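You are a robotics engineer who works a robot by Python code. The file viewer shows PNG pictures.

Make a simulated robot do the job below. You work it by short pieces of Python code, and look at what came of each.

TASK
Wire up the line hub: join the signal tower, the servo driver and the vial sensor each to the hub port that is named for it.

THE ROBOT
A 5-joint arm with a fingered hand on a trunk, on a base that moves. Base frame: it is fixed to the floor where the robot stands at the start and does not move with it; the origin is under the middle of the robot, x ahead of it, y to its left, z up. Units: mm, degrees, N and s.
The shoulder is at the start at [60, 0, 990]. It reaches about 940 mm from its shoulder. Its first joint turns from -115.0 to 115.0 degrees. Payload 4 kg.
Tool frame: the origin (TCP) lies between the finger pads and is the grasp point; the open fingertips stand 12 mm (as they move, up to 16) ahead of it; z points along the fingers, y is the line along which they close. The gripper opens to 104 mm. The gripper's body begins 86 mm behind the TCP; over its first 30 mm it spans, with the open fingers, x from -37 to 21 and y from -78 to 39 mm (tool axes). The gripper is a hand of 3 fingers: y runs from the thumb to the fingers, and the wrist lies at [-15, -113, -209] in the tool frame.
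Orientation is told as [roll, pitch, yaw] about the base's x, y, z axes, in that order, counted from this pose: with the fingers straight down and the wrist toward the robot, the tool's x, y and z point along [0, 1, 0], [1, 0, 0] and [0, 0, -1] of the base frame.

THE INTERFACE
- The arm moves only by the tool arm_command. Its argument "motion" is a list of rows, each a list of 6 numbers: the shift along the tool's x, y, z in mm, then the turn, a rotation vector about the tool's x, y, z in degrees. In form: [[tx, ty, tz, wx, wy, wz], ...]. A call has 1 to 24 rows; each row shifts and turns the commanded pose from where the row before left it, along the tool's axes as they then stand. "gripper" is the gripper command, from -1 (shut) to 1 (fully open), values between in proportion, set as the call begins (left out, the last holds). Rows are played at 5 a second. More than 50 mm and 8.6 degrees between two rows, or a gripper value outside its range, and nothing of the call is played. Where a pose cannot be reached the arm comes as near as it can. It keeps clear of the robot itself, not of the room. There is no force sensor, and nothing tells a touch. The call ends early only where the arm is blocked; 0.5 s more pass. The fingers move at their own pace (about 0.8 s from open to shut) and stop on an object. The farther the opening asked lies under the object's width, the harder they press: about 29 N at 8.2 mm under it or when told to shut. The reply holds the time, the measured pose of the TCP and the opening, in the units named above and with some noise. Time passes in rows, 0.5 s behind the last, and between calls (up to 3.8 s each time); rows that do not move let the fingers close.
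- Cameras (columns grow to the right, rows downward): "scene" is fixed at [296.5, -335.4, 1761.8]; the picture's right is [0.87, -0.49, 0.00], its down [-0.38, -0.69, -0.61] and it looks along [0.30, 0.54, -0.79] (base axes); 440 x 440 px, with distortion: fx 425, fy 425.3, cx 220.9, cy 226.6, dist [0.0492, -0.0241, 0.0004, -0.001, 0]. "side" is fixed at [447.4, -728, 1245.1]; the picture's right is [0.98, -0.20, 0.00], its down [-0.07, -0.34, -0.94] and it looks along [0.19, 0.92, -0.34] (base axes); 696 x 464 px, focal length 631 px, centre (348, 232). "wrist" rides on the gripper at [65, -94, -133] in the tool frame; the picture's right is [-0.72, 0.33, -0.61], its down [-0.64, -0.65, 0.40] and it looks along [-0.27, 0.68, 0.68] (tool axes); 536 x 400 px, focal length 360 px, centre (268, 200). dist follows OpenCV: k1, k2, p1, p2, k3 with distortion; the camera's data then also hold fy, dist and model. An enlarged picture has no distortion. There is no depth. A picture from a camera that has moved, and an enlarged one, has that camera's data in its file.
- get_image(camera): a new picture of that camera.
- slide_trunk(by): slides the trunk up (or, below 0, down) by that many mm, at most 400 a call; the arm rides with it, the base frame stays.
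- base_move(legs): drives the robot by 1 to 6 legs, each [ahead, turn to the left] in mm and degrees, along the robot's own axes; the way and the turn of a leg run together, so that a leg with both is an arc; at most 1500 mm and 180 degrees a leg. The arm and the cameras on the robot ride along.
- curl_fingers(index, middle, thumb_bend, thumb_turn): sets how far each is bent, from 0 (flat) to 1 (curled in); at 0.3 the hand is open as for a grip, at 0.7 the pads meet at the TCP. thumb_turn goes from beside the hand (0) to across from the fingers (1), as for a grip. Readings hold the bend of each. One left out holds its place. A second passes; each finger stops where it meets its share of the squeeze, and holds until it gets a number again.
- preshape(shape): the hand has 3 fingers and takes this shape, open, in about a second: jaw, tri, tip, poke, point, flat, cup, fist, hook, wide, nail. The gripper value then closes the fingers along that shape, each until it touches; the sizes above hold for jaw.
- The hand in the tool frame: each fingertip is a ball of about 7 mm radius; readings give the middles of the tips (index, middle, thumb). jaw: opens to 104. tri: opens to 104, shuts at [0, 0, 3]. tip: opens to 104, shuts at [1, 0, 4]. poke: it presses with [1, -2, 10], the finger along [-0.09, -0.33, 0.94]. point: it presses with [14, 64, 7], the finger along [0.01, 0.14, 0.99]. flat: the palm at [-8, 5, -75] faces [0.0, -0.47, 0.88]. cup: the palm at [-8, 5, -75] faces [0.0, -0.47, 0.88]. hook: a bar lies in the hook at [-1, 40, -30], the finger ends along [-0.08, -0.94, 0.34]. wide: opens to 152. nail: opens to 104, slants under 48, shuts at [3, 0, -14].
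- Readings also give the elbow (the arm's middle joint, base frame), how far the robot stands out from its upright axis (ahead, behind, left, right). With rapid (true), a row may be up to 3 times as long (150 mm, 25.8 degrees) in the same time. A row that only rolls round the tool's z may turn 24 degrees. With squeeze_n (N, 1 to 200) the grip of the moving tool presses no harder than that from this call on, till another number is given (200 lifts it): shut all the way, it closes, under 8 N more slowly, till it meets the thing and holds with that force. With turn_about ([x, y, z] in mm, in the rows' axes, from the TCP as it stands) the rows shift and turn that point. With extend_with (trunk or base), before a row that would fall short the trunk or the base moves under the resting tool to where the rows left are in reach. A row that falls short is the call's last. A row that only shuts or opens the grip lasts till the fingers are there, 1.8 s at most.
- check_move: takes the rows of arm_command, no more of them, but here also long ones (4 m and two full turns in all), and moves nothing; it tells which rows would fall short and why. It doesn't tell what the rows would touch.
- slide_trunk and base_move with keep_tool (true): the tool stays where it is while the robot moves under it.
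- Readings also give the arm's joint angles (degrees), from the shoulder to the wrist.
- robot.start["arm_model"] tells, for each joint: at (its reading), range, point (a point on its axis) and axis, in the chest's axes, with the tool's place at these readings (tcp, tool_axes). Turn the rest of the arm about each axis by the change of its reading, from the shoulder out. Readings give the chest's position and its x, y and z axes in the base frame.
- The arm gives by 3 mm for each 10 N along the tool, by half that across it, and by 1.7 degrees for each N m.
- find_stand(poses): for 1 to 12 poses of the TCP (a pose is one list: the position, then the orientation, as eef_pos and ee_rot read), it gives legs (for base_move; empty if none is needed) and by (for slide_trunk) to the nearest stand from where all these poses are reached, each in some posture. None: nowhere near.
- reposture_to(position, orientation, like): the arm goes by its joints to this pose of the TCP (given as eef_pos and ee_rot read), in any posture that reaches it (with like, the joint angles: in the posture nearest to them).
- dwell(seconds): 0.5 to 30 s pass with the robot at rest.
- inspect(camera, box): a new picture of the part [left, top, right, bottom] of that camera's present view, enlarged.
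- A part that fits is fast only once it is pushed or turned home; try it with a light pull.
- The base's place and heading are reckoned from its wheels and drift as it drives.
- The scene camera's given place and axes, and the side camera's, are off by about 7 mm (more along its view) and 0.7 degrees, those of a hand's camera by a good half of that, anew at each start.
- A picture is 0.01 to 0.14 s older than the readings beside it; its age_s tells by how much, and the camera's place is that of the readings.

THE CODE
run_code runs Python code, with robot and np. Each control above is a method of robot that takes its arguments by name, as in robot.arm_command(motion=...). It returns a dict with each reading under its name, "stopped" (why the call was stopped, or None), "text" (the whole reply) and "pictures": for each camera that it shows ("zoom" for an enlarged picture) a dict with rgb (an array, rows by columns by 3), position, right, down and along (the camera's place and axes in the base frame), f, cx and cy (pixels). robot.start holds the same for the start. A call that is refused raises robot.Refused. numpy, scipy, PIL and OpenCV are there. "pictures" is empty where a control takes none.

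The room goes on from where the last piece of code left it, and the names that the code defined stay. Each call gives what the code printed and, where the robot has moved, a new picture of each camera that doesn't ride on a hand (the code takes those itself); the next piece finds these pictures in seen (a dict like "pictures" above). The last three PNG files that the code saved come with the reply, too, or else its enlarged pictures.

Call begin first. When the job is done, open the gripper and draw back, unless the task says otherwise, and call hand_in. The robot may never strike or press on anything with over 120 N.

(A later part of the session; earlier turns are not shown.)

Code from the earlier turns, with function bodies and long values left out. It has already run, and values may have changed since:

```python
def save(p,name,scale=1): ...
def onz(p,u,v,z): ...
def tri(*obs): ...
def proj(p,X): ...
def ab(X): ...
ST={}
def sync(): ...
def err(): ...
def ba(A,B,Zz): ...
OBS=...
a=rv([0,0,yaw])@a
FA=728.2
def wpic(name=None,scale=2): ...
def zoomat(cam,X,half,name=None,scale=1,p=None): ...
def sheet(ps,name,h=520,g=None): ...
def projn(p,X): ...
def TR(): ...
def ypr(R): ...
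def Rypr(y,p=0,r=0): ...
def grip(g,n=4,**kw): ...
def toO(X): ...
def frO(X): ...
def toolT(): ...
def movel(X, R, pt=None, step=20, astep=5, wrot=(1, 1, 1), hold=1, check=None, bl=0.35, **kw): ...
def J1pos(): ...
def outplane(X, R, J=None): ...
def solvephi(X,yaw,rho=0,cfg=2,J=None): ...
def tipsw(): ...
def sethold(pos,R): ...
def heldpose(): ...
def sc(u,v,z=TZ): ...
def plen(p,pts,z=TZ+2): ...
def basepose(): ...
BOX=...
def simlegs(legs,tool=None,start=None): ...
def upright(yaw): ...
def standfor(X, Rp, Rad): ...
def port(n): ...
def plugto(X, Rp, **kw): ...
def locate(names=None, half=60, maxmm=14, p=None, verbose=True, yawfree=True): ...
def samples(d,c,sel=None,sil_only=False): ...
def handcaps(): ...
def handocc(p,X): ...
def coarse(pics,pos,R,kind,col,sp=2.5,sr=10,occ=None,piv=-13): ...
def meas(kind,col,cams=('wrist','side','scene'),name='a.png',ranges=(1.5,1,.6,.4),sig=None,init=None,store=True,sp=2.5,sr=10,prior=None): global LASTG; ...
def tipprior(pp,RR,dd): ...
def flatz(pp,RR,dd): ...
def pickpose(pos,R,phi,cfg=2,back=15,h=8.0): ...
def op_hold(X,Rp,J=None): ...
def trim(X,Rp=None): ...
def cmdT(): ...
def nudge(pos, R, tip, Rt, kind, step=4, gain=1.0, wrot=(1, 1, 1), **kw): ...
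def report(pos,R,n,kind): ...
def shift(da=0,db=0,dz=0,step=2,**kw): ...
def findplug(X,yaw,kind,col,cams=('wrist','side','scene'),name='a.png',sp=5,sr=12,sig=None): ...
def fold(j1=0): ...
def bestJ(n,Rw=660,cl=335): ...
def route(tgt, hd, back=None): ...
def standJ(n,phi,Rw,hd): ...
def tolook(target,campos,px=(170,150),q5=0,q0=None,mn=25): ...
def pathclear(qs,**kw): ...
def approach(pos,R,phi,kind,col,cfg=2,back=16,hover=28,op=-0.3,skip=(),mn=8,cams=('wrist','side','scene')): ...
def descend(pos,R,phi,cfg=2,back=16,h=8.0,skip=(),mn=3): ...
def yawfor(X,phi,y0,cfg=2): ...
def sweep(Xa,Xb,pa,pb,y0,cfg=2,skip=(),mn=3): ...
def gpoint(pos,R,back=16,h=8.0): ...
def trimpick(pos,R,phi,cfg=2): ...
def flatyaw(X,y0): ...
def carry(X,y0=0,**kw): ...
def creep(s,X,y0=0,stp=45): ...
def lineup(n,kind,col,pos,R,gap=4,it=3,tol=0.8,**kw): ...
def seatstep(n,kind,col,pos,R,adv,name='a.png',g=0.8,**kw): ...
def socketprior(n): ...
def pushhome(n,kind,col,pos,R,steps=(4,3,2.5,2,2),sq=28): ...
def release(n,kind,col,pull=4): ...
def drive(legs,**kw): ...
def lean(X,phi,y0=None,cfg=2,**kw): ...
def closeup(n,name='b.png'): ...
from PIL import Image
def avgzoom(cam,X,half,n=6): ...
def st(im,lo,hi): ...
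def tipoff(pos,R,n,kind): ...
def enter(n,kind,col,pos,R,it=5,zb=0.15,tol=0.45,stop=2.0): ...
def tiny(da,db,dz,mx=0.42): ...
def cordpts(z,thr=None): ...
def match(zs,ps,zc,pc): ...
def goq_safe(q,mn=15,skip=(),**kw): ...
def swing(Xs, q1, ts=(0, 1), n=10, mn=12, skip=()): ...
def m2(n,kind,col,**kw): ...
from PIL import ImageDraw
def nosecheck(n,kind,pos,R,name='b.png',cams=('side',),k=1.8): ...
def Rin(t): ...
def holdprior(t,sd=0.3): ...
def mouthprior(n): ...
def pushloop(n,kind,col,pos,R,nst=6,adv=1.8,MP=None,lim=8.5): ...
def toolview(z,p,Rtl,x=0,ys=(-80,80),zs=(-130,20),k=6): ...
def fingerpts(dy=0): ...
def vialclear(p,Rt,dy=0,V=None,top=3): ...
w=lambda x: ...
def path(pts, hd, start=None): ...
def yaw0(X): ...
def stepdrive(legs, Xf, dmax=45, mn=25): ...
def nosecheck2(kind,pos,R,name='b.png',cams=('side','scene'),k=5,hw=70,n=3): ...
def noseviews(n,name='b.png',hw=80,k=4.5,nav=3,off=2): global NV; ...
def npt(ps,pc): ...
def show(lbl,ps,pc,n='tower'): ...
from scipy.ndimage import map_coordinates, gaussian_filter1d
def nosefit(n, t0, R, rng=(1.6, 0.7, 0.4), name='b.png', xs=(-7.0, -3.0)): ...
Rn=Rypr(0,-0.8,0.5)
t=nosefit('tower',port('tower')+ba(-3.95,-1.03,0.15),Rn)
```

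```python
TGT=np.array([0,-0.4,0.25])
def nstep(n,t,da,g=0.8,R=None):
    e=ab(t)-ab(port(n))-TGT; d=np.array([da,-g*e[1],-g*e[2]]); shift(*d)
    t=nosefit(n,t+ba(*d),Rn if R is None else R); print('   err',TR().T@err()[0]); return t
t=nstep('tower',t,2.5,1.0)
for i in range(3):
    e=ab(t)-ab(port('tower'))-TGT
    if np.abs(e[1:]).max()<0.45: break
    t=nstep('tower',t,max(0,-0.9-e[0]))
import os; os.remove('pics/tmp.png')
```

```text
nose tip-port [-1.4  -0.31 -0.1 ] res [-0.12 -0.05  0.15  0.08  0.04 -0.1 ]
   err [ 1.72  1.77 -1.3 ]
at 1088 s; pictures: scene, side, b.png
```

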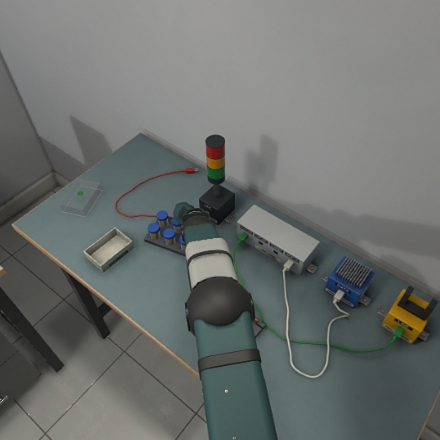

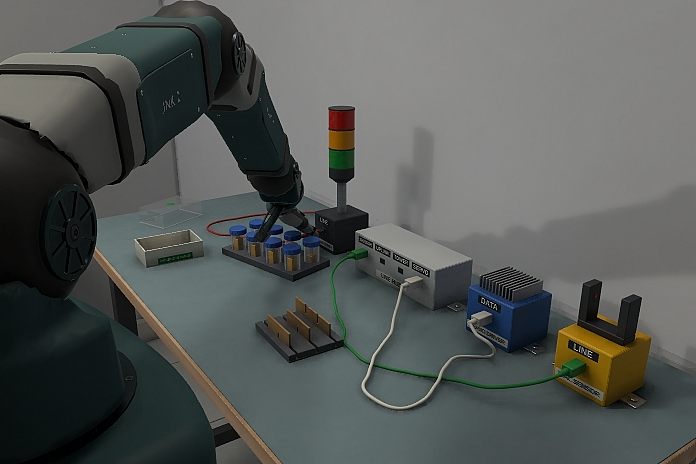

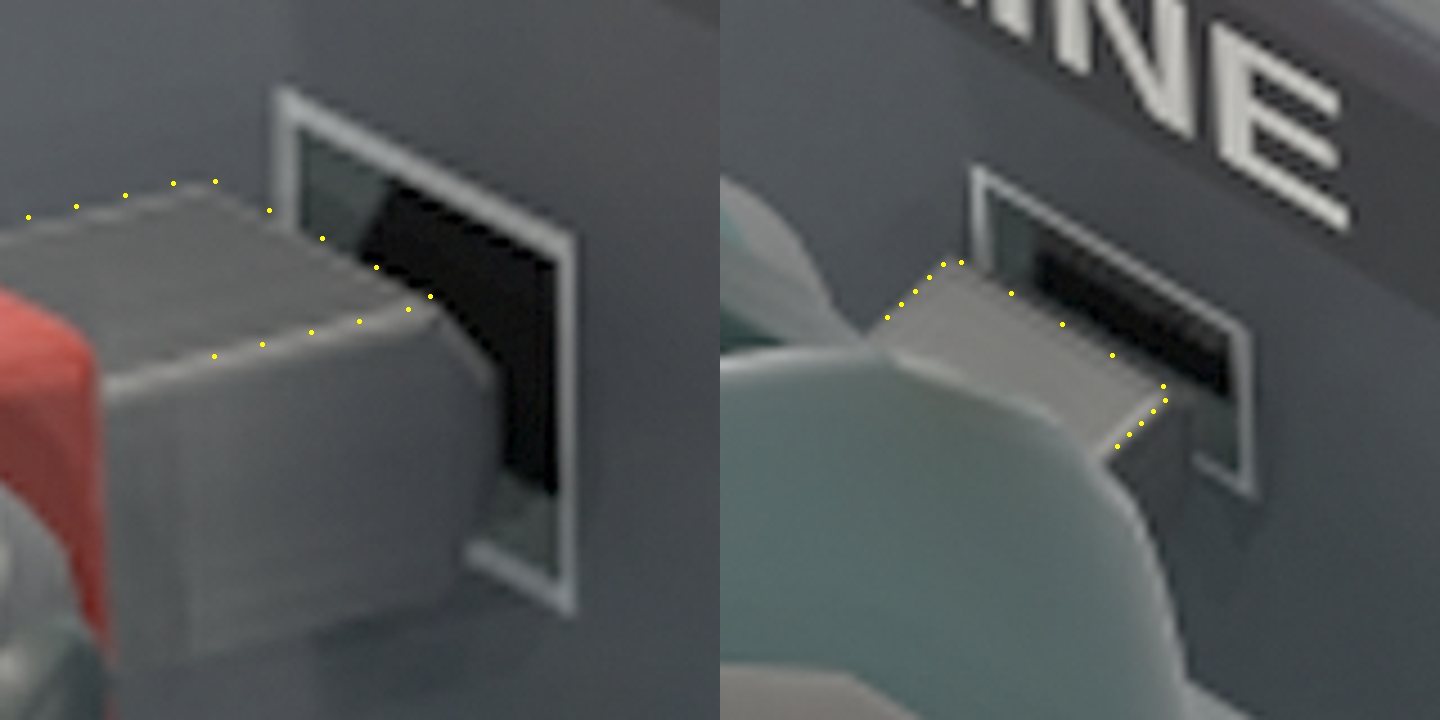

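```python
_nf=nosefit
def nosefit(*A,**K):
    t=_nf(*A,**K); os.remove('pics/tmp.png'); return t
t=nstep('tower',t,2.2,1.0)
e=ab(t)-ab(port('tower'))-TGT
if np.abs(e[1:]).max()<0.7: t=nstep('tower',t,1.0,0.8)
```

```text
nose tip-port [ 1.68 -1.3   0.68] res [-0.11 -0.08  0.16  0.03  0.05 -0.06]
   err [0.99 1.32 0.1 ]
at 1088 s; pictures: scene, side, b.png
```

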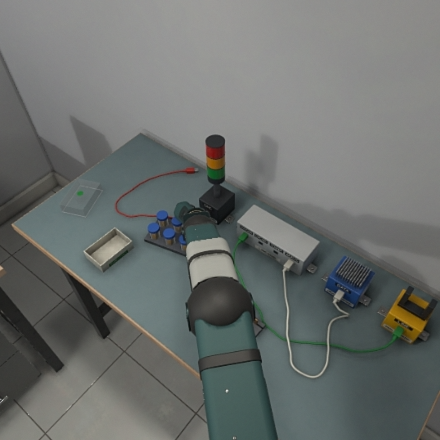

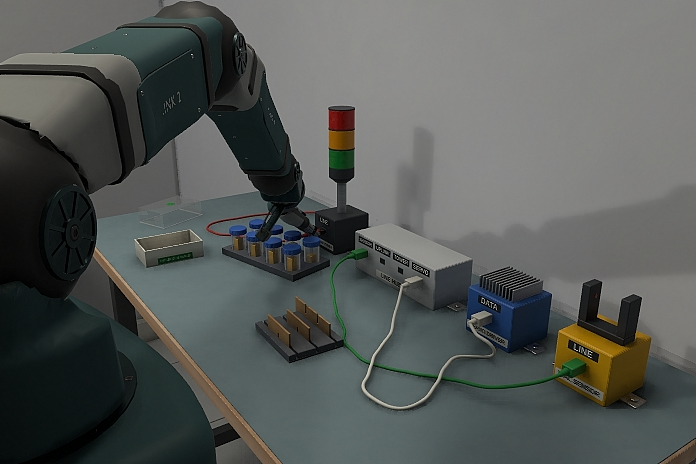

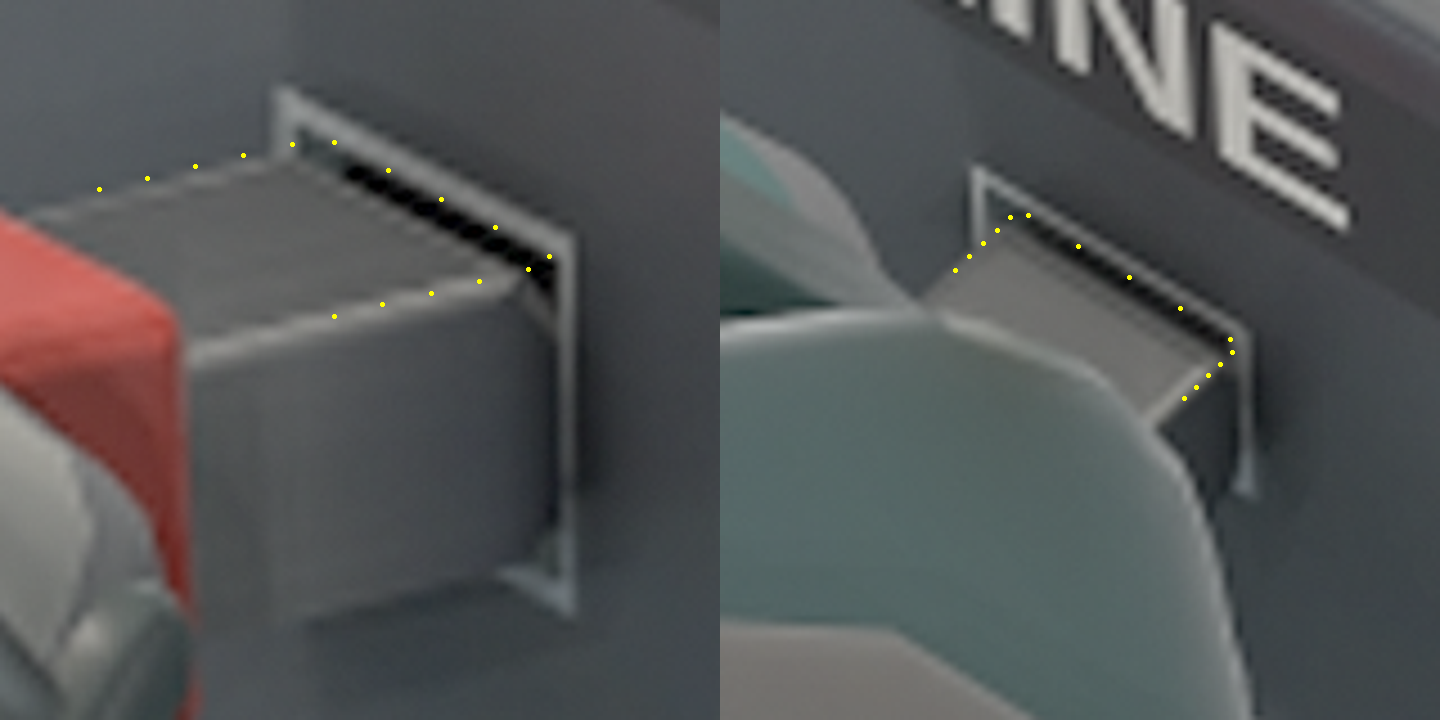

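```python
l=show('nose L',(285,161),(1006,232)); r_=show('nose R',(519,282),(1220,362))
c=(l+r_)/2; print(c)
shift(2.0,-(c[1]+0.37),-(c[2]-4.0))
noseviews('tower'); print('err',TR().T@err()[0],ST['tips'][[0,2]].ravel())
```

```text
nose L [-1.51  4.32  4.32] [0.1, 0.1]
nose R [-1.35 -6.73  4.17] [0.1, 0.1]
[-1.43 -1.21  4.25]
err [1.32 2.38 0.8 ] [  1.9  10.6   4.    0.1 -14.4   2.6]
at 1089 s; pictures: scene, side, b.png
```

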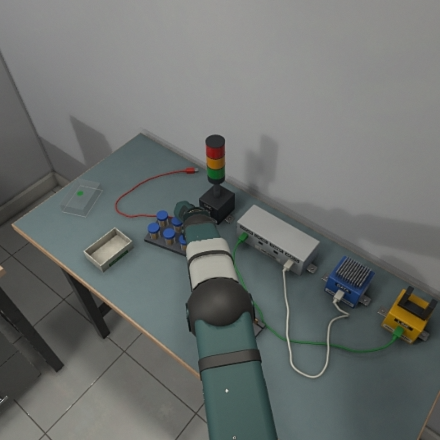

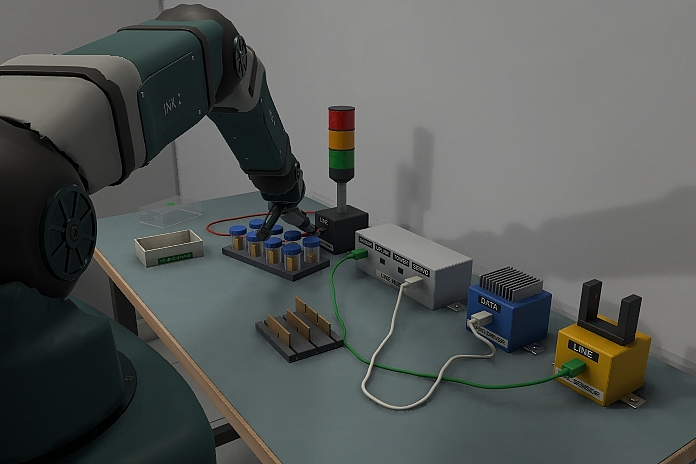

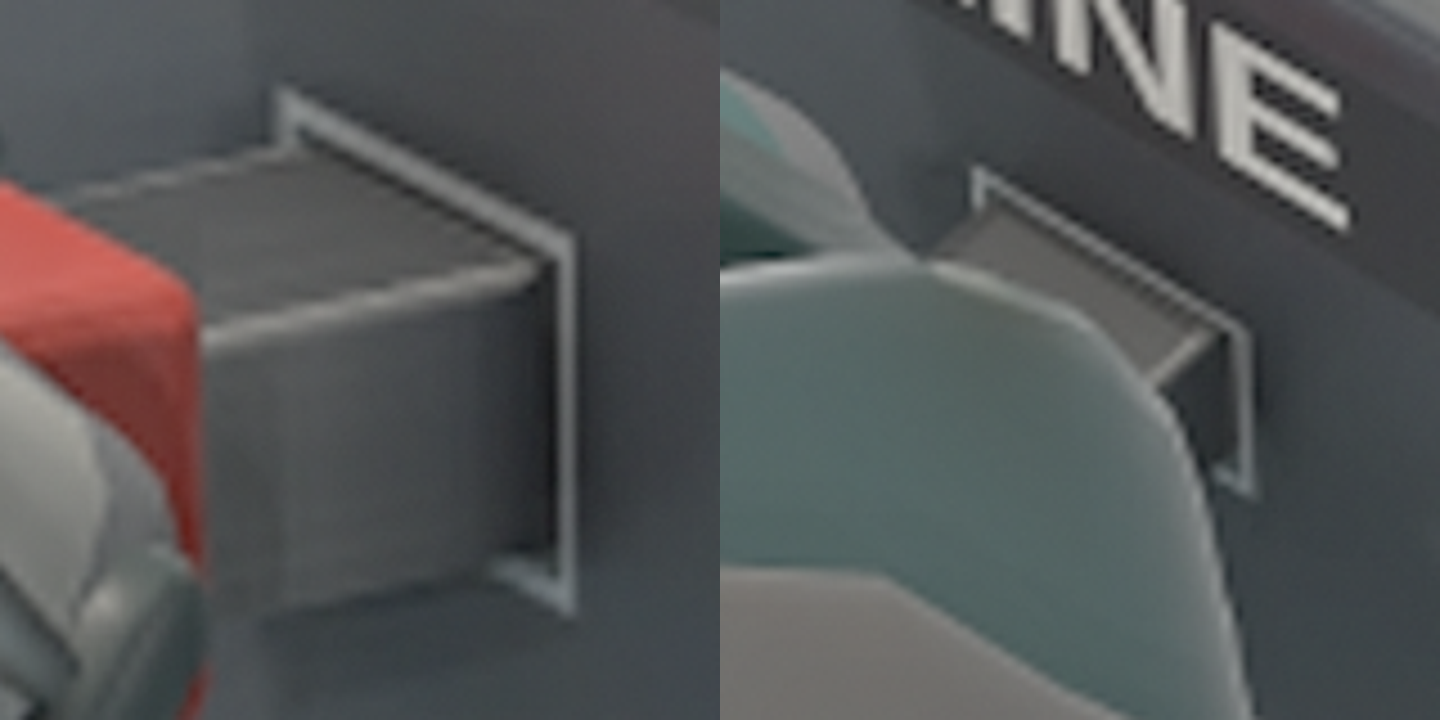

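```python
MP=mouthprior('tower')
pos,R=m2('tower','L','r',prior=MP,sr=2,sp=2.5,init=(port('tower')-a*11.3,Rypr(0,-.5,0)))
for i in range(2):
    y,p_,r_=ypr(R); shift(2.0,np.clip(y*0.3,-1,1)-0.2,np.clip(-p_*0.3,-1,1))
    pos,R=m2('tower','L','r',prior=MP,sr=2,sp=2.5)
noseviews('tower')
```

```text
fit [717.38 102.28 841.2 ] ypr [-1.63 -0.19  0.45] n [42, 73] inl 0.93 sd [0.43 0.47 0.3  0.87 0.43 0.93] sh [-0.85  0.79 -0.08  0.01] {}
 in hand [-7.91 -4.61 13.95] tilt [ -1.11 -43.49  -0.76] tips in plug [-14.39  14.8    0.61 -13.34 -10.2    2.62]
  tip-port (a,b,z) [2.37 0.03 0.12]  face gap 10.8 ypr [-1.63 -0.19  0.45]
  err [1.32 2.38 0.8 ] 

fit [718.34 102.29 840.99] ypr [-1.87 -1.13  0.82] n [38, 70] inl 0.88 sd [0.45 0.48 0.3  0.91 0.49 1.06] sh [-0.32  0.68 -0.06  0.03] {}
 in hand [-8.07 -4.54 12.88] tilt [ -1.76 -42.54  -0.3 ] tips in plug [-13.86  14.68  -0.14 -13.48 -11.23   1.05]
  tip-port (a,b,z) [ 3.33 -0.02  0.12]  face gap 9.9 ypr [-1.87 -1.13  0.82]
  err [ 0.92  2.98 -0.4 ] 

fit [718.49 102.09 841.62] ypr [-0.61  2.25  0.78] n [35, 73] inl 0.87 sd [0.45 0.49 0.31 0.84 0.41 1.02] sh [-0.28  1.16 -0.13  0.1 ] {}
 in hand [-7.08 -4.51 13.96] tilt [ -0.56 -45.94  -0.28] tips in plug [-13.6   14.93   0.53 -14.58  -9.79   2.12]
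  tip-port (a,b,z) [ 3.48  0.07 -0.03]  face gap 9.7 ypr [-0.61  2.25  0.78]
  err [-1.    3.56  1.4 ]
at 1091 s; pictures: scene, side, a.png, b.png
```

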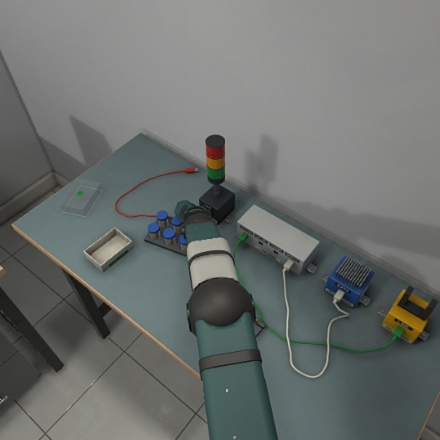

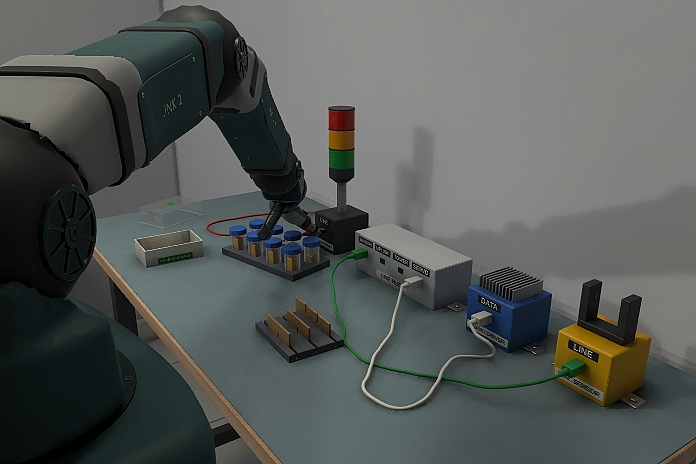

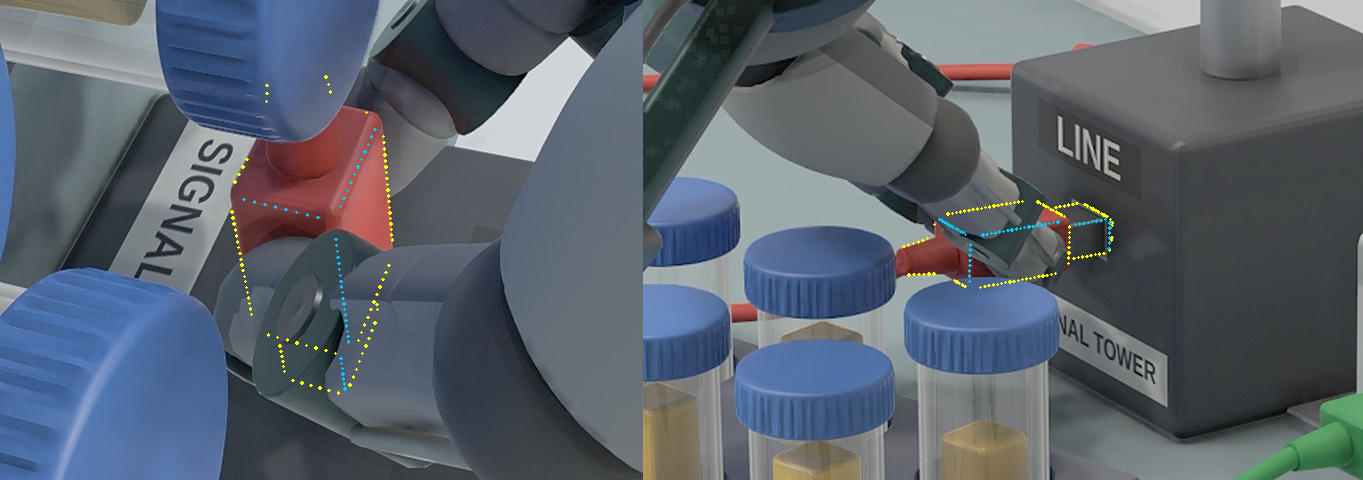

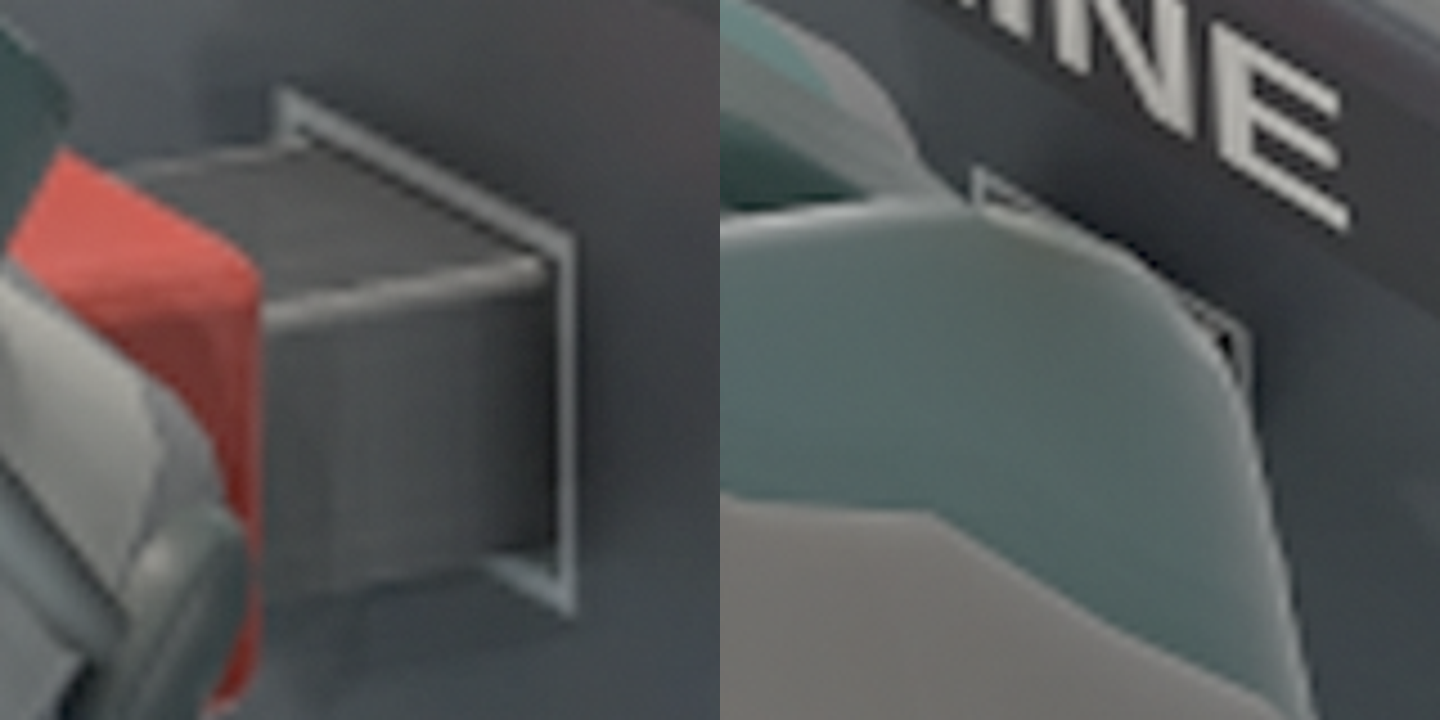

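```python
pushloop.hi=False
shift(0,-0.5,-0.5)
pos,R=pushloop('tower','L','r',pos,R,nst=4,adv=1.6,lim=7)
sheet([zoomat('side',port('tower')-a*20,22)],'b.png',600,g=.6)
```

```text
fit [719.53 101.59 841.18] ypr [ 2.04  0.38 -0.27] n [35, 63] inl 0.93 sd [0.44 0.5  0.3  0.91 0.44 1.  ] sh [-0.98  0.04  0.   -0.15] {}
 in hand [-7.81 -2.75 11.74] tilt [  3.28 -44.16  -1.79] tips in plug [-11.38  13.47  -0.15 -14.   -10.87   0.25]
  tip-port (a,b,z) [ 4.52  0.19 -0.04]  face gap 8.7 ypr [ 2.04  0.38 -0.27]
  err [-0.58  1.98  0.  ] 

fit [722.11 101.77 841.1 ] ypr [ 0.68 -0.08 -1.53] n [38, 67] inl 0.91 sd [0.46 0.49 0.3  0.97 0.52 1.21] sh [ 0.01 -0.24  0.02 -0.03] {}
 in hand [-7.92 -3.87 12.77] tilt [  3.19 -43.64  -3.36] tips in plug [-12.43  14.34   0.93 -13.94  -9.     1.73]
  tip-port (a,b,z) [ 7.11  0.06 -0.01]  face gap 6.1 ypr [ 0.68 -0.08 -1.53]
  err [-0.27  2.72  0.7 ] 

fit [722.71 102.02 841.13] ypr [-0.79 -0.55 -1.4 ] n [40, 66] inl 0.92 sd [0.44 0.46 0.3  0.93 0.45 0.99] sh [-1.01 -0.08  0.05 -0.09] {}
 in hand [-6.29 -4.46 12.4 ] tilt [  1.58 -43.22  -3.17] tips in plug [-11.35  14.58   1.87 -12.26  -8.78   2.73]
  tip-port (a,b,z) [ 7.71 -0.03  0.13]  face gap 5.5 ypr [-0.79 -0.55 -1.4 ]
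  err [0.09 3.32 1.6 ] 

fit [723.04 101.97 841.05] ypr [-0.69 -0.47 -1.09] n [41, 73] inl 0.92 sd [0.45 0.47 0.3  0.98 0.47 1.1 ] sh [-0.24  0.75 -0.1  -0.05] {}
 in hand [-7.94 -3.35 12.88] tilt [  1.3  -43.31  -2.61] tips in plug [-13.79  12.93   0.01 -13.8   -9.84   1.95]
  tip-port (a,b,z) [ 8.04 -0.06  0.03]  face gap 5.2 ypr [-0.69 -0.47 -1.09]
  err [-2.67  2.42  0.5 ]
at 1096 s; pictures: scene, side, a.png, b.png
```

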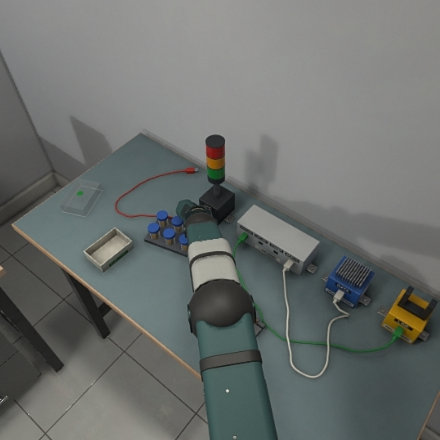

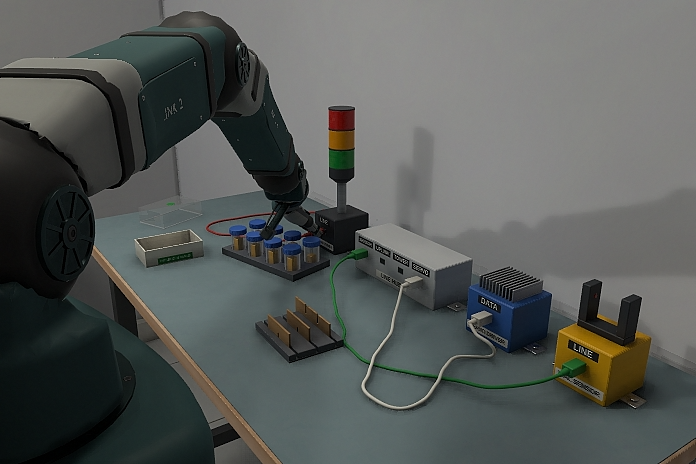

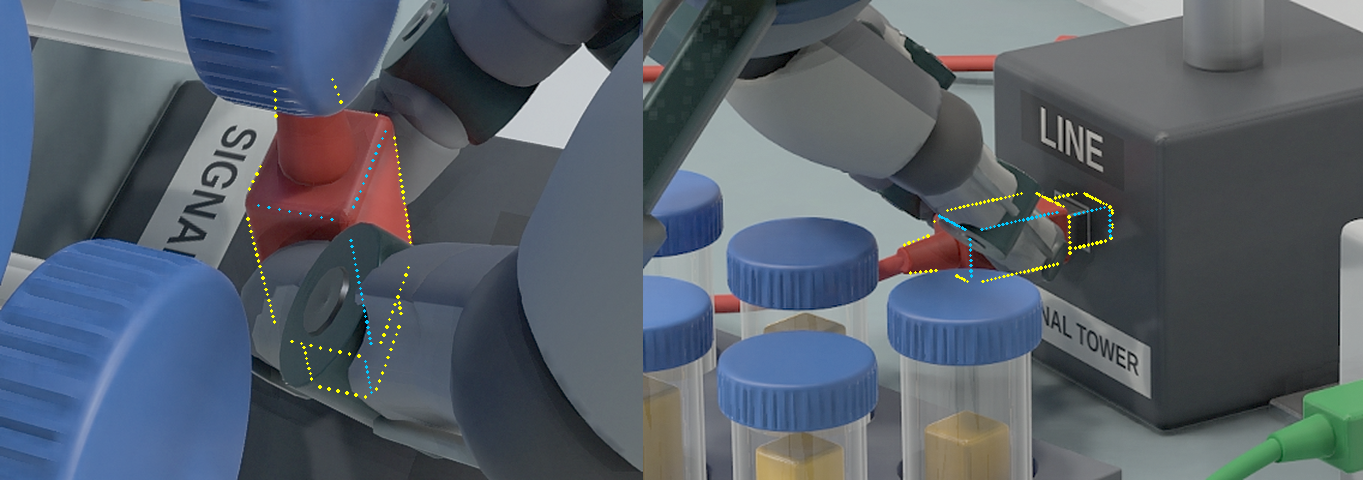

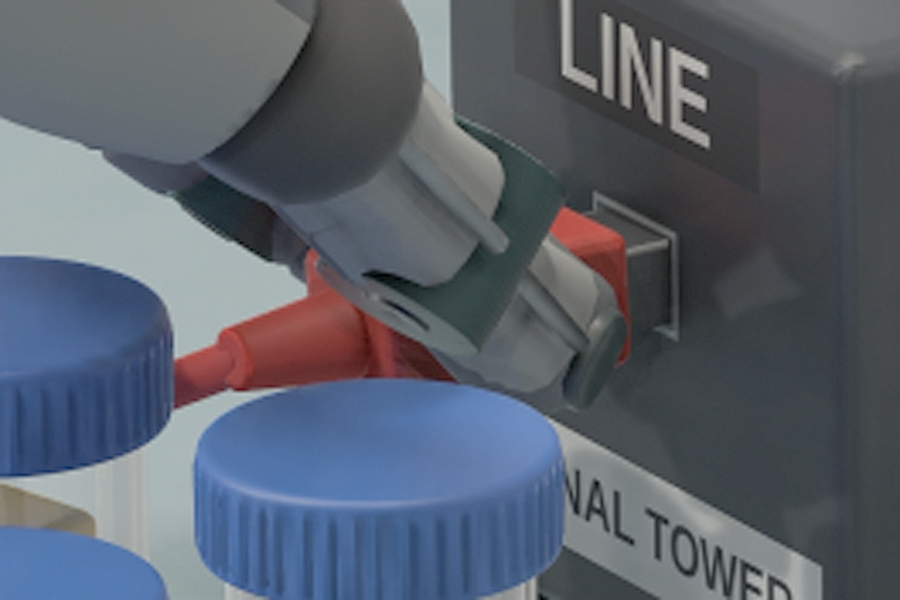

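```python
shift(0,-0.5,0)
pos,R=pushloop('tower','L','r',pos,R,nst=4,adv=1.7,lim=7)
sheet([zoomat('side',port('tower')-a*20,22)],'b.png',600,g=.6)
```

```text
fit [723.91 101.86 841.  ] ypr [-0.16 -0.56 -1.07] n [38, 66] inl 0.91 sd [0.45 0.47 0.3  0.93 0.48 1.12] sh [ 0.4   0.3  -0.06 -0.02] {}
 in hand [-7.46 -2.89 12.78] tilt [  1.7  -43.21  -2.57] tips in plug [-13.27  12.57   0.27 -14.47 -10.18   1.4 ]
  tip-port (a,b,z) [ 8.9  -0.05 -0.  ]  face gap 4.3 ypr [-0.16 -0.56 -1.07]
  err [-3.17  2.52  0.6 ] 

fit [724.49 101.86 841.05] ypr [-0.17 -0.76 -0.52] n [41, 63] inl 0.89 sd [0.45 0.47 0.3  0.98 0.49 1.14] sh [ 0.38 -0.14  0.01  0.02] {}
 in hand [-7.21 -2.23 12.21] tilt [  1.56 -43.02  -1.8 ] tips in plug [-12.62  12.01  -0.07 -13.96 -10.72   1.29]
  tip-port (a,b,z) [ 9.49 -0.05  0.09]  face gap 3.7 ypr [-0.17 -0.76 -0.52]
  err [-3.72  1.99  0.3 ] 

fit [728.32 101.88 841.  ] ypr [-0.75 -0.05 -0.24] n [41, 68] inl 0.97 sd [0.46 0.46 0.3  1.03 0.55 1.22] sh [-0.15  0.7  -0.1  -0.13] {}
 in hand [-7.31 -3.73 12.96] tilt [  0.73 -43.54  -1.44] tips in plug [-11.47  13.46   1.35 -14.46  -9.36   1.72]
  tip-port (a,b,z) [13.32 -0.16 -0.12]  face gap -0.1 ypr [-0.75 -0.05 -0.24]
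  err [-2.12  3.49  0.5 ]
at 1099 s; pictures: scene, side, a.png, b.png
```

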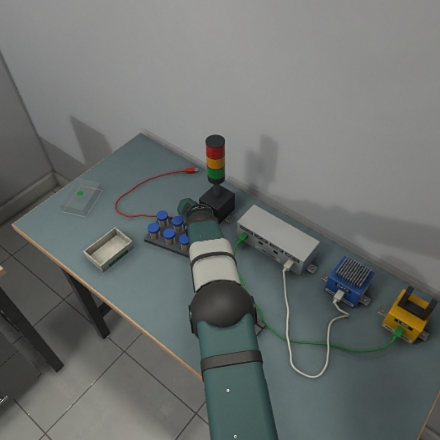

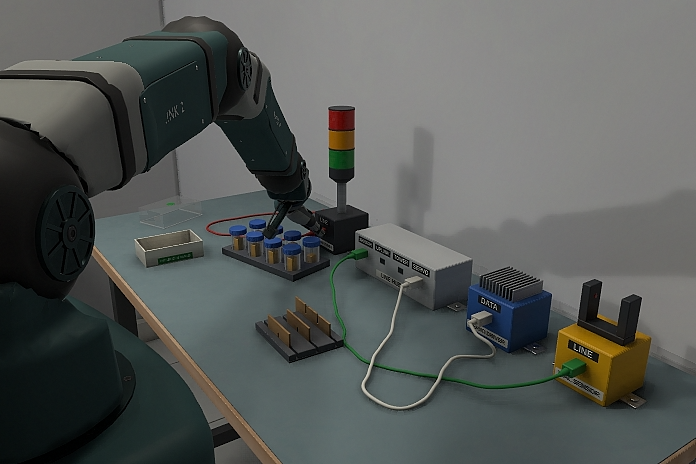

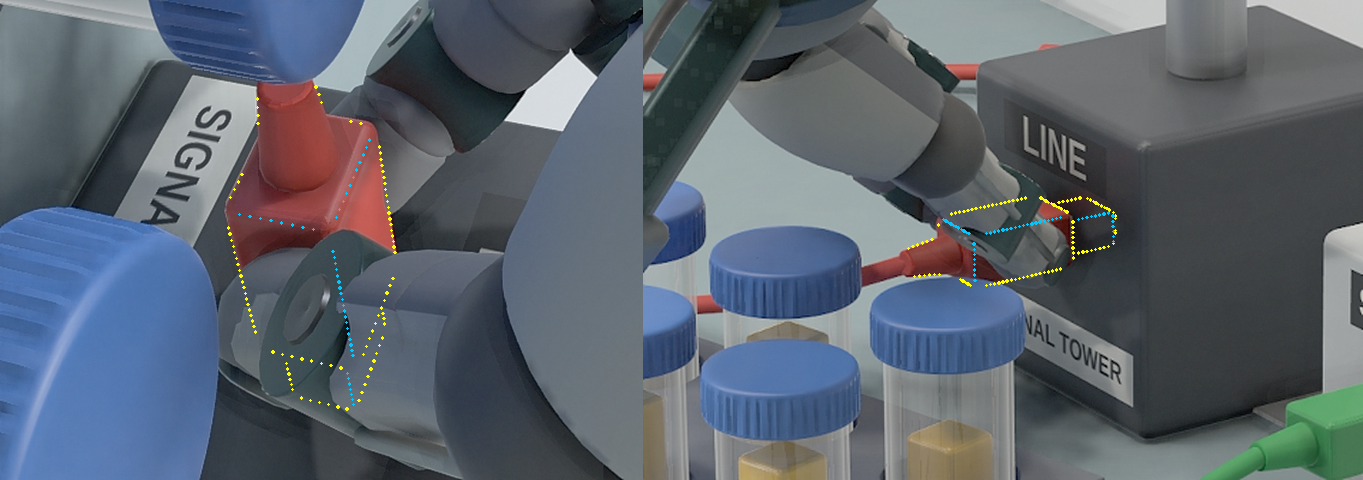

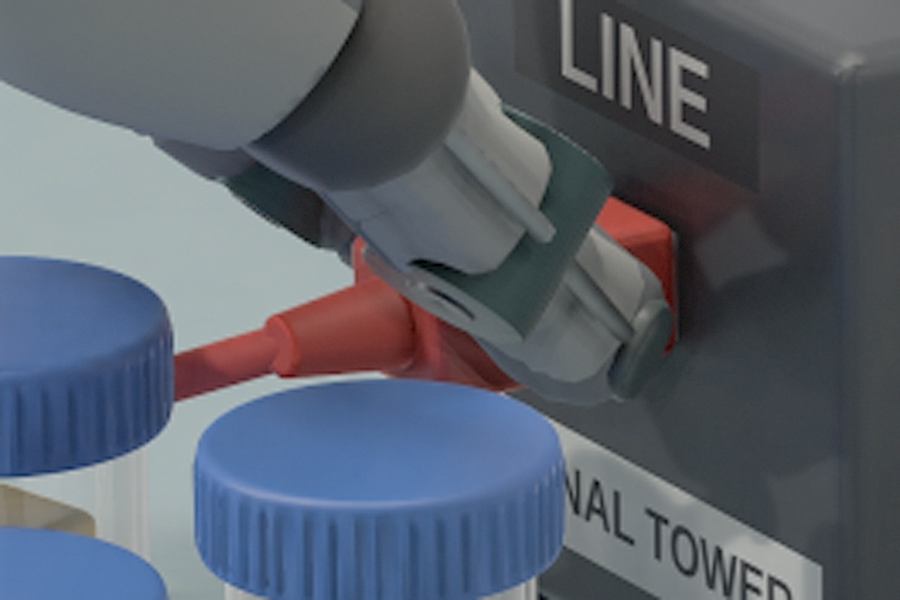

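```python
shift(1.3,-0.3,0); pos,R=m2('tower','L','r',prior=MP,sr=2,sp=2.5)
e=TR().T@err()[0]-[1.5,1.8,-0.5]; shift(e[0]-0.5,e[1],e[2])
grip(-1,n=4,squeeze_n=2); shift(-3.5); print('pull err',TR().T@err()[0])
r=grip(-0.45,squeeze_n=13); print(r['finger_gap'])
p,Rtl=toolT(); print(vialclear(p,Rtl,dy=9))
shift(-4,0,22,step=8); shift(-25,0,45,step=15)
pos,R=meas('L','r',sr=2,sp=1.5,init=(port('tower'),Rypr(0)),store=False,prior=socketprior('tower')); report(pos,R,'tower','L')
OBS['plug_tower']=(690,728,93,111,848)
wpic('b.png');
```

```text
fit [728.44 101.9  841.11] ypr [-0.27 -0.26 -0.55] n [40, 64] inl 0.94 sd [0.46 0.46 0.3  1.03 0.55 1.18] sh [-0.23  0.74 -0.1  -0.04] {}
 in hand [-7.56 -3.45 12.68] tilt [  1.5  -43.42  -1.85] tips in plug [-11.35  13.27   1.06 -14.05  -9.42   0.81]
  tip-port (a,b,z) [13.44 -0.03  0.04]  face gap -0.2 ypr [-0.27 -0.26 -0.55]
  err [-3.29  3.54  0.3 ] 

pull err [ 2.37  2.04 -1.6 ]
28.3
[(12.3, 'thumb2', 7), (12.4, 'thumbIP', 7), (15.7, 'idxPIP', 5)]
fit [728.66 101.91 841.14] ypr [ 0.59 -0.56  0.85] n [114, 110] inl 0.88 sd [0.42 0.35 0.24 0.68 0.41 0.44] sh [-1.39  0.38 -0.   -0.12] {}
  tip-port (a,b,z) [13.66  0.17  0.14]  face gap -0.5 ypr [ 0.59 -0.56  0.85]
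at 1106 s; pictures: scene, side, a.png, b.png
```

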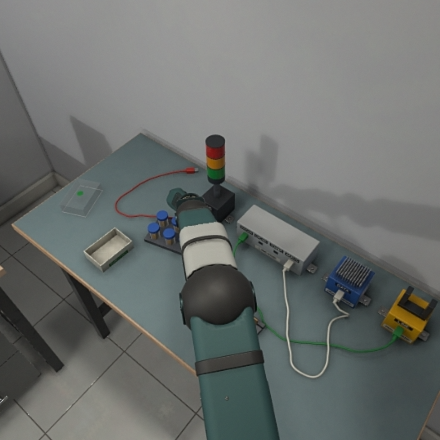

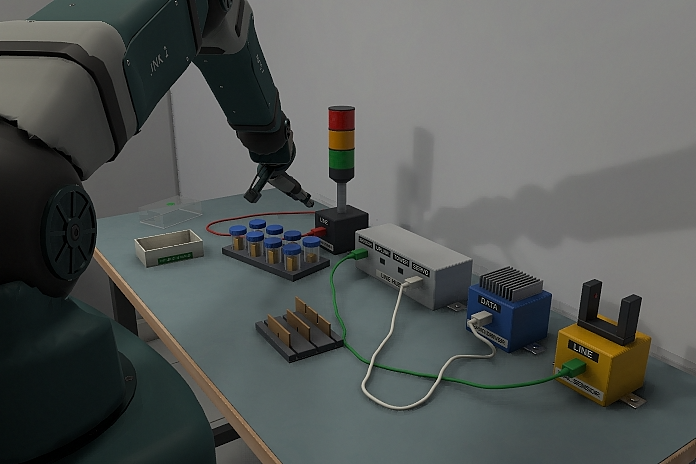

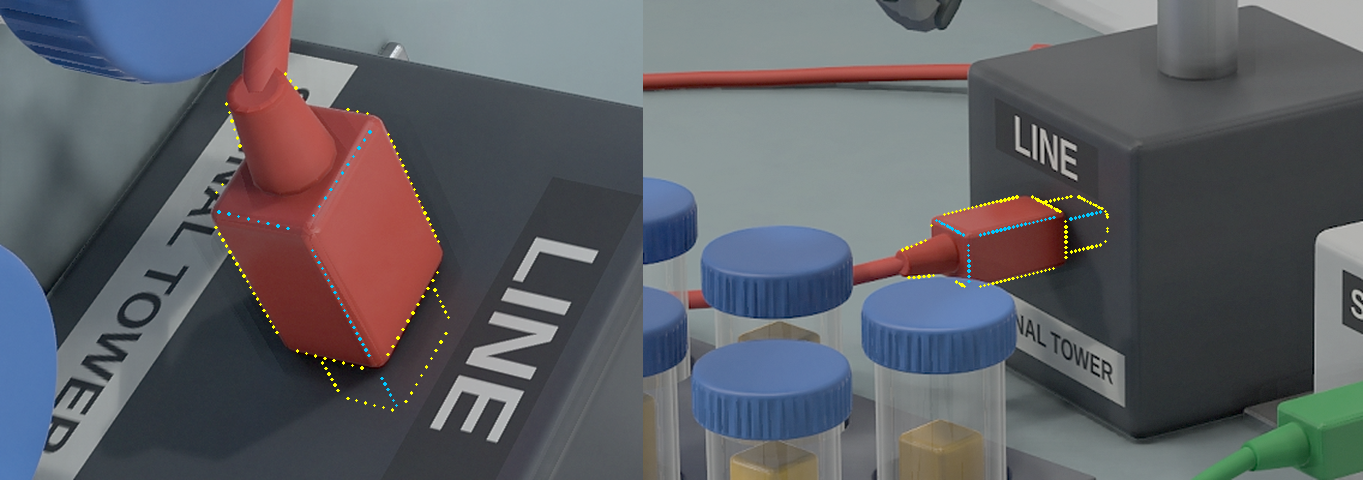

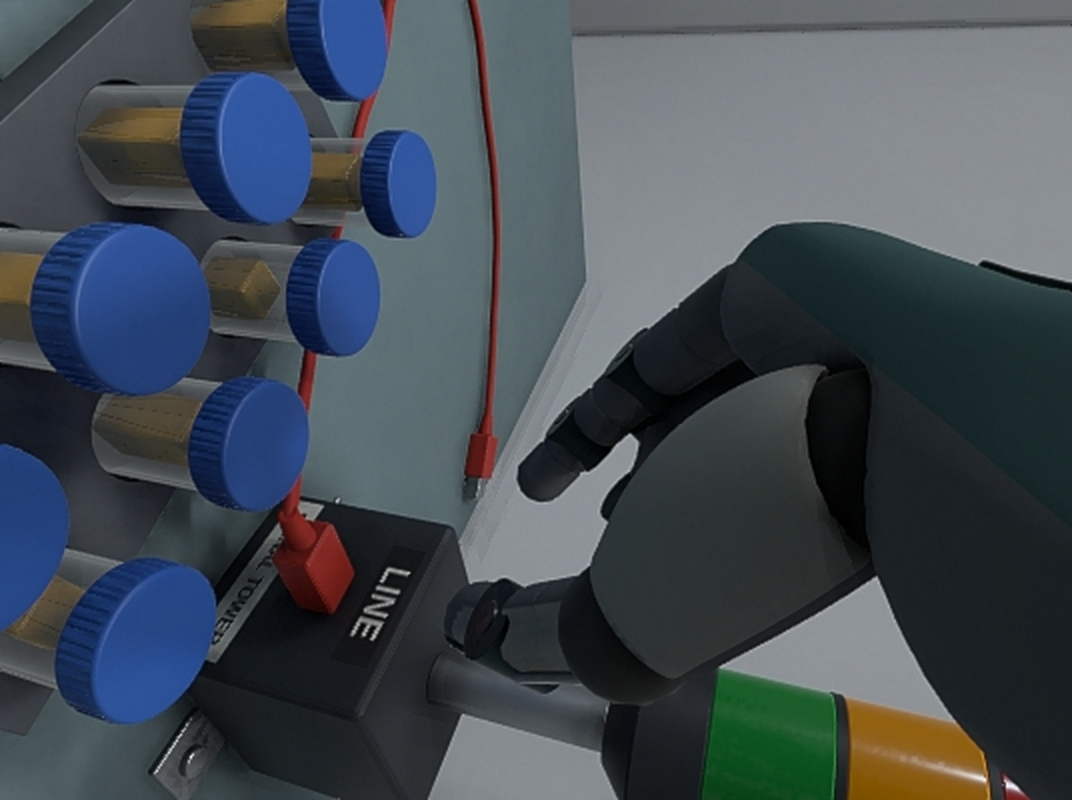

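```python
y=lean(ba(620,60,1000),35); y=lean(ba(520,-250,1000),30)
z1=zoomat('scene',ba(720,280,805),150); save(z1,'b.png',2.2)
c=onz(z1,*proj(z1,ba(850,275,807)),807)
S=robot.get_image(camera='scene')['pictures']['scene']
z3=zoomat('scene',ba(850,275,807),30); save(z3,'c.png',1.5)
pos1,R1=findplug(ba(852,266,807),-50,'L','r',cams=('scene',),sp=8,sr=20,name='a.png'); print(ab(pos1),ypr(R1))
```

```text
fit [854.62 264.42 807.25] ypr [-47.91  -0.2    0.36] n [135] inl 1.00 sd [0.49 0.73 0.5  1.02 1.24 1.3 ] sh [-0. -0.] {}
[854.62 264.42 807.25] [-47.91  -0.2    0.36]
at 1112 s; pictures: scene, side, b.png, c.png, a.png
```

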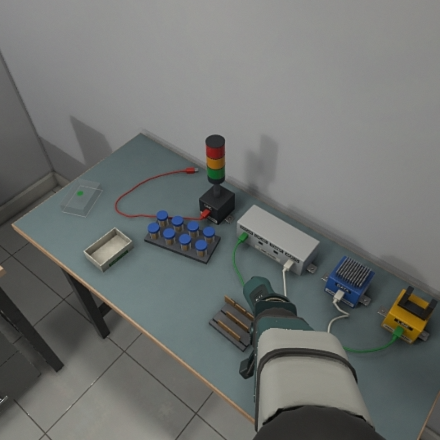

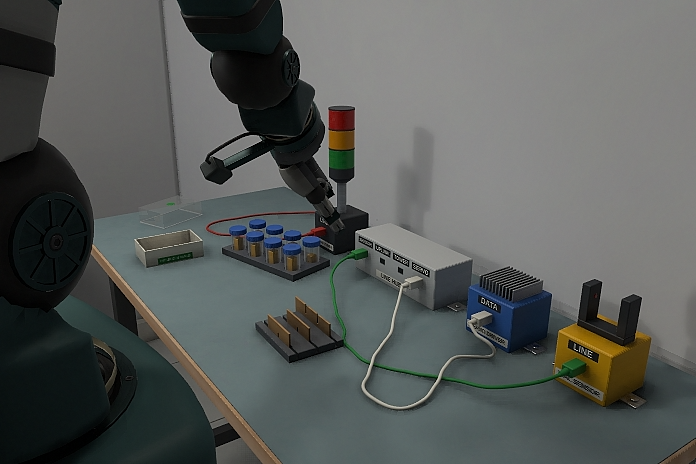

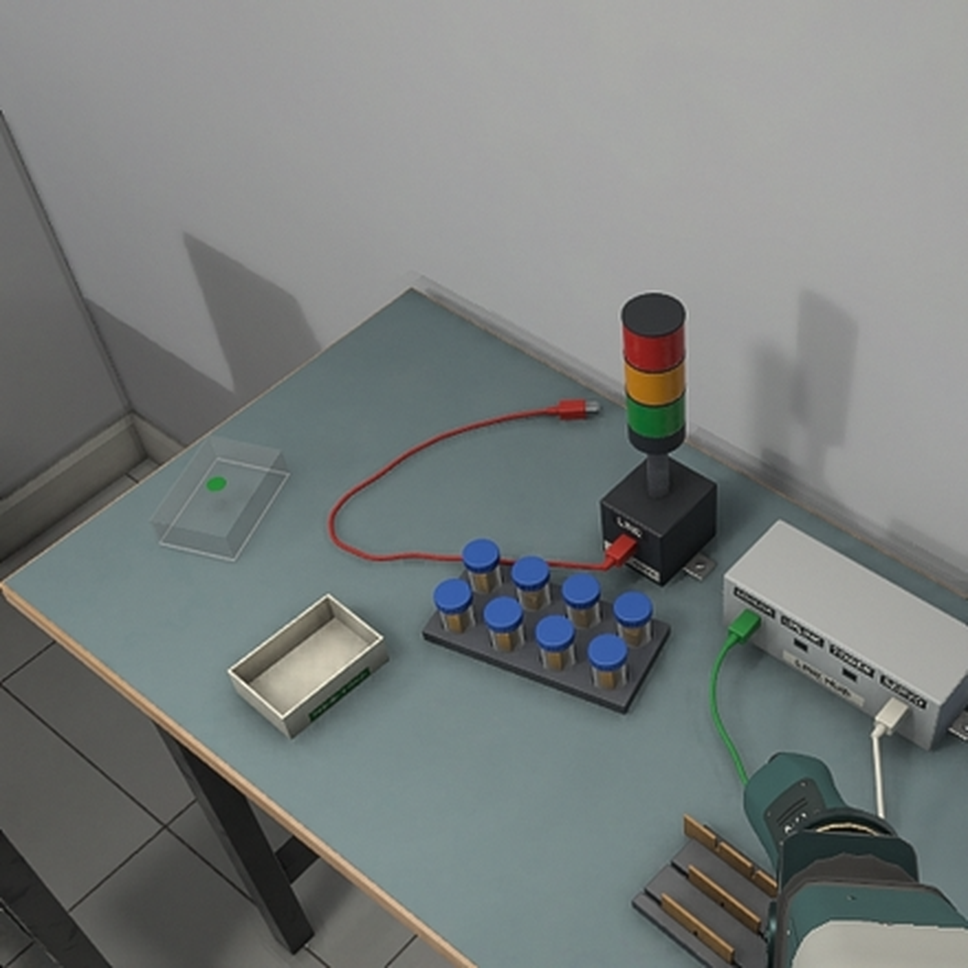

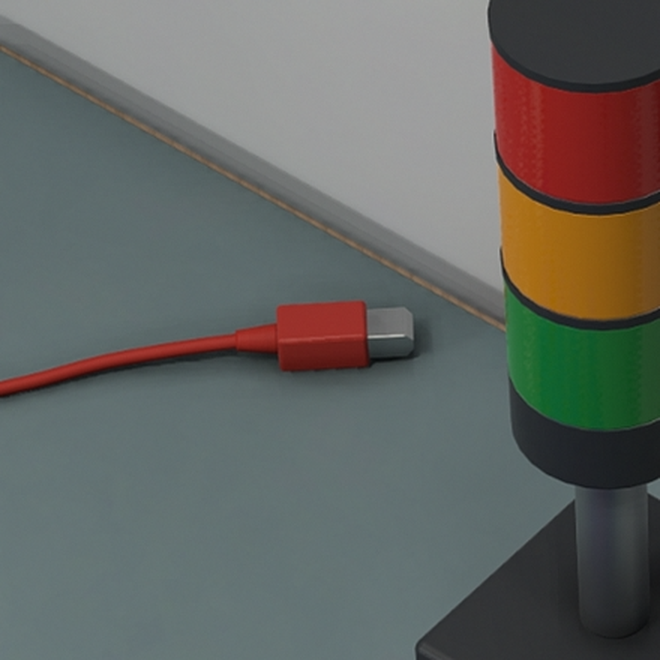

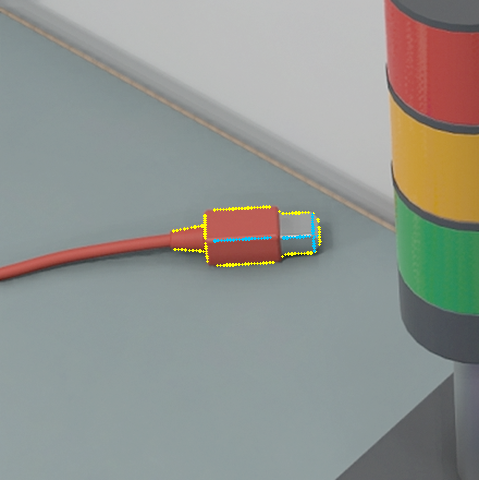

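```python
fold(0)
print(BOX)
legs=[(-45,0)]; P=simlegs(legs)
legs+=path([(100,95,False)],None,start=P); print(legs); simlegs(legs)
```

```text
fold clear (159.8, 'tip0', 'tray')
{'tabletop': (367, 890, -595, 540), 'legR': (418, 860, -571, -524), 'legL': (418, 860, 465, 512), 'ltable': (-600, 272, 458, 1100), 'rtable': (-1500, -455, -1450, -920), 'wall': (885, 2000, -3000, 3000), 'rwall': (-3000, 3000, -3000, -1455)}
end [  36.   -506.07   12.01] min dist {'tabletop': 288, 'legR': 340} 
[(-45, 0), (0, np.float64(71.91056087003835)), (np.float64(604.4686915699501), 0)]
end [100.    95.    83.92] min dist {'tabletop': 266, 'legR': 340, 'ltable': 363}
at 1116 s; pictures: scene, side
```

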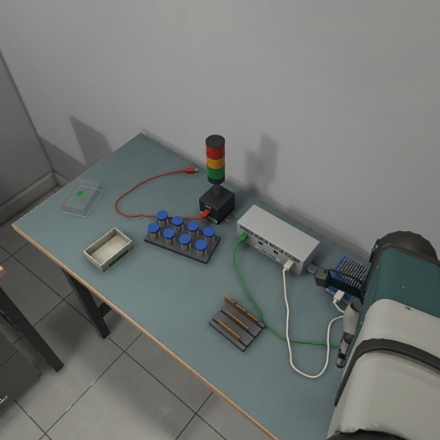

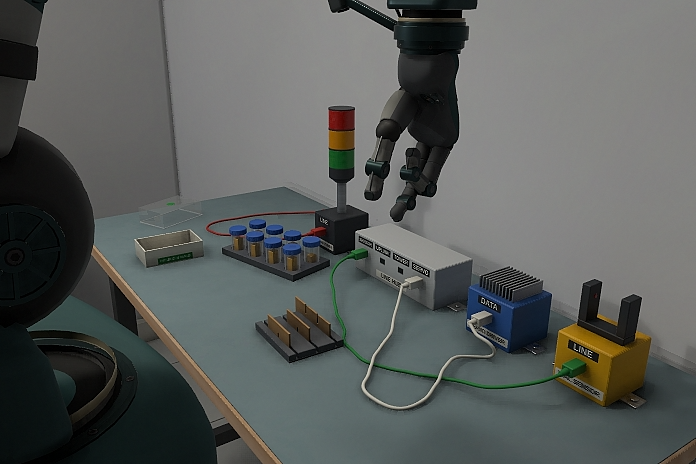

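```python
drive(legs[:2])
sync(); goq_safe(np.r_[70,ST['q'][1:]],step=45,astep=8)
P=basepose(); lg=path([(100,95,False)],None); print(lg); drive(lg)
y=lean(ba(570,-60,990),30); print(y,ST['q'])
locate(maxmm=22); locate(); print(basepose())
phi=solvephi(gpoint(pos1,R1,16),ypr(R1)[0]); print(phi)
wpic('b.png');
```

```text
base [  37.48 -508.6    84.21] q [  0.    5.1 118.1  57.    0.3] tool [  66.1  -100.89 1071.8 ]
clear (231.6, 'fmid', 'tray')
[(np.float64(606.829334104685), 0)]
base [103.97 109.04  84.41] q [ 70.    5.  118.1  57.2   0.5] tool [ 438.34  269.05 1074.6 ]
-81.06754885153408 [109.   17.1 127.7 -11.  -43.9]
locate ['pUPLINK', 'pTOWER', 'lSENSOR', 'lUPLINK', 'lTOWER', 'lSERVO'] shift [-3.75 12.24 -0.45] yaw 0.68 res [0.19 0.38 0.1  0.09 0.12 0.3 ]
locate ['pUPLINK', 'pTOWER', 'lSENSOR', 'lUPLINK', 'lTOWER', 'lSERVO'] shift [ 0.04 -0.01 -0.48] yaw 0.01 res [0.17 0.69 0.13 0.1  0.21 0.22]
[110.13 103.72  83.72]
28.207103896700726
at 1130 s; pictures: scene, side, b.png
```

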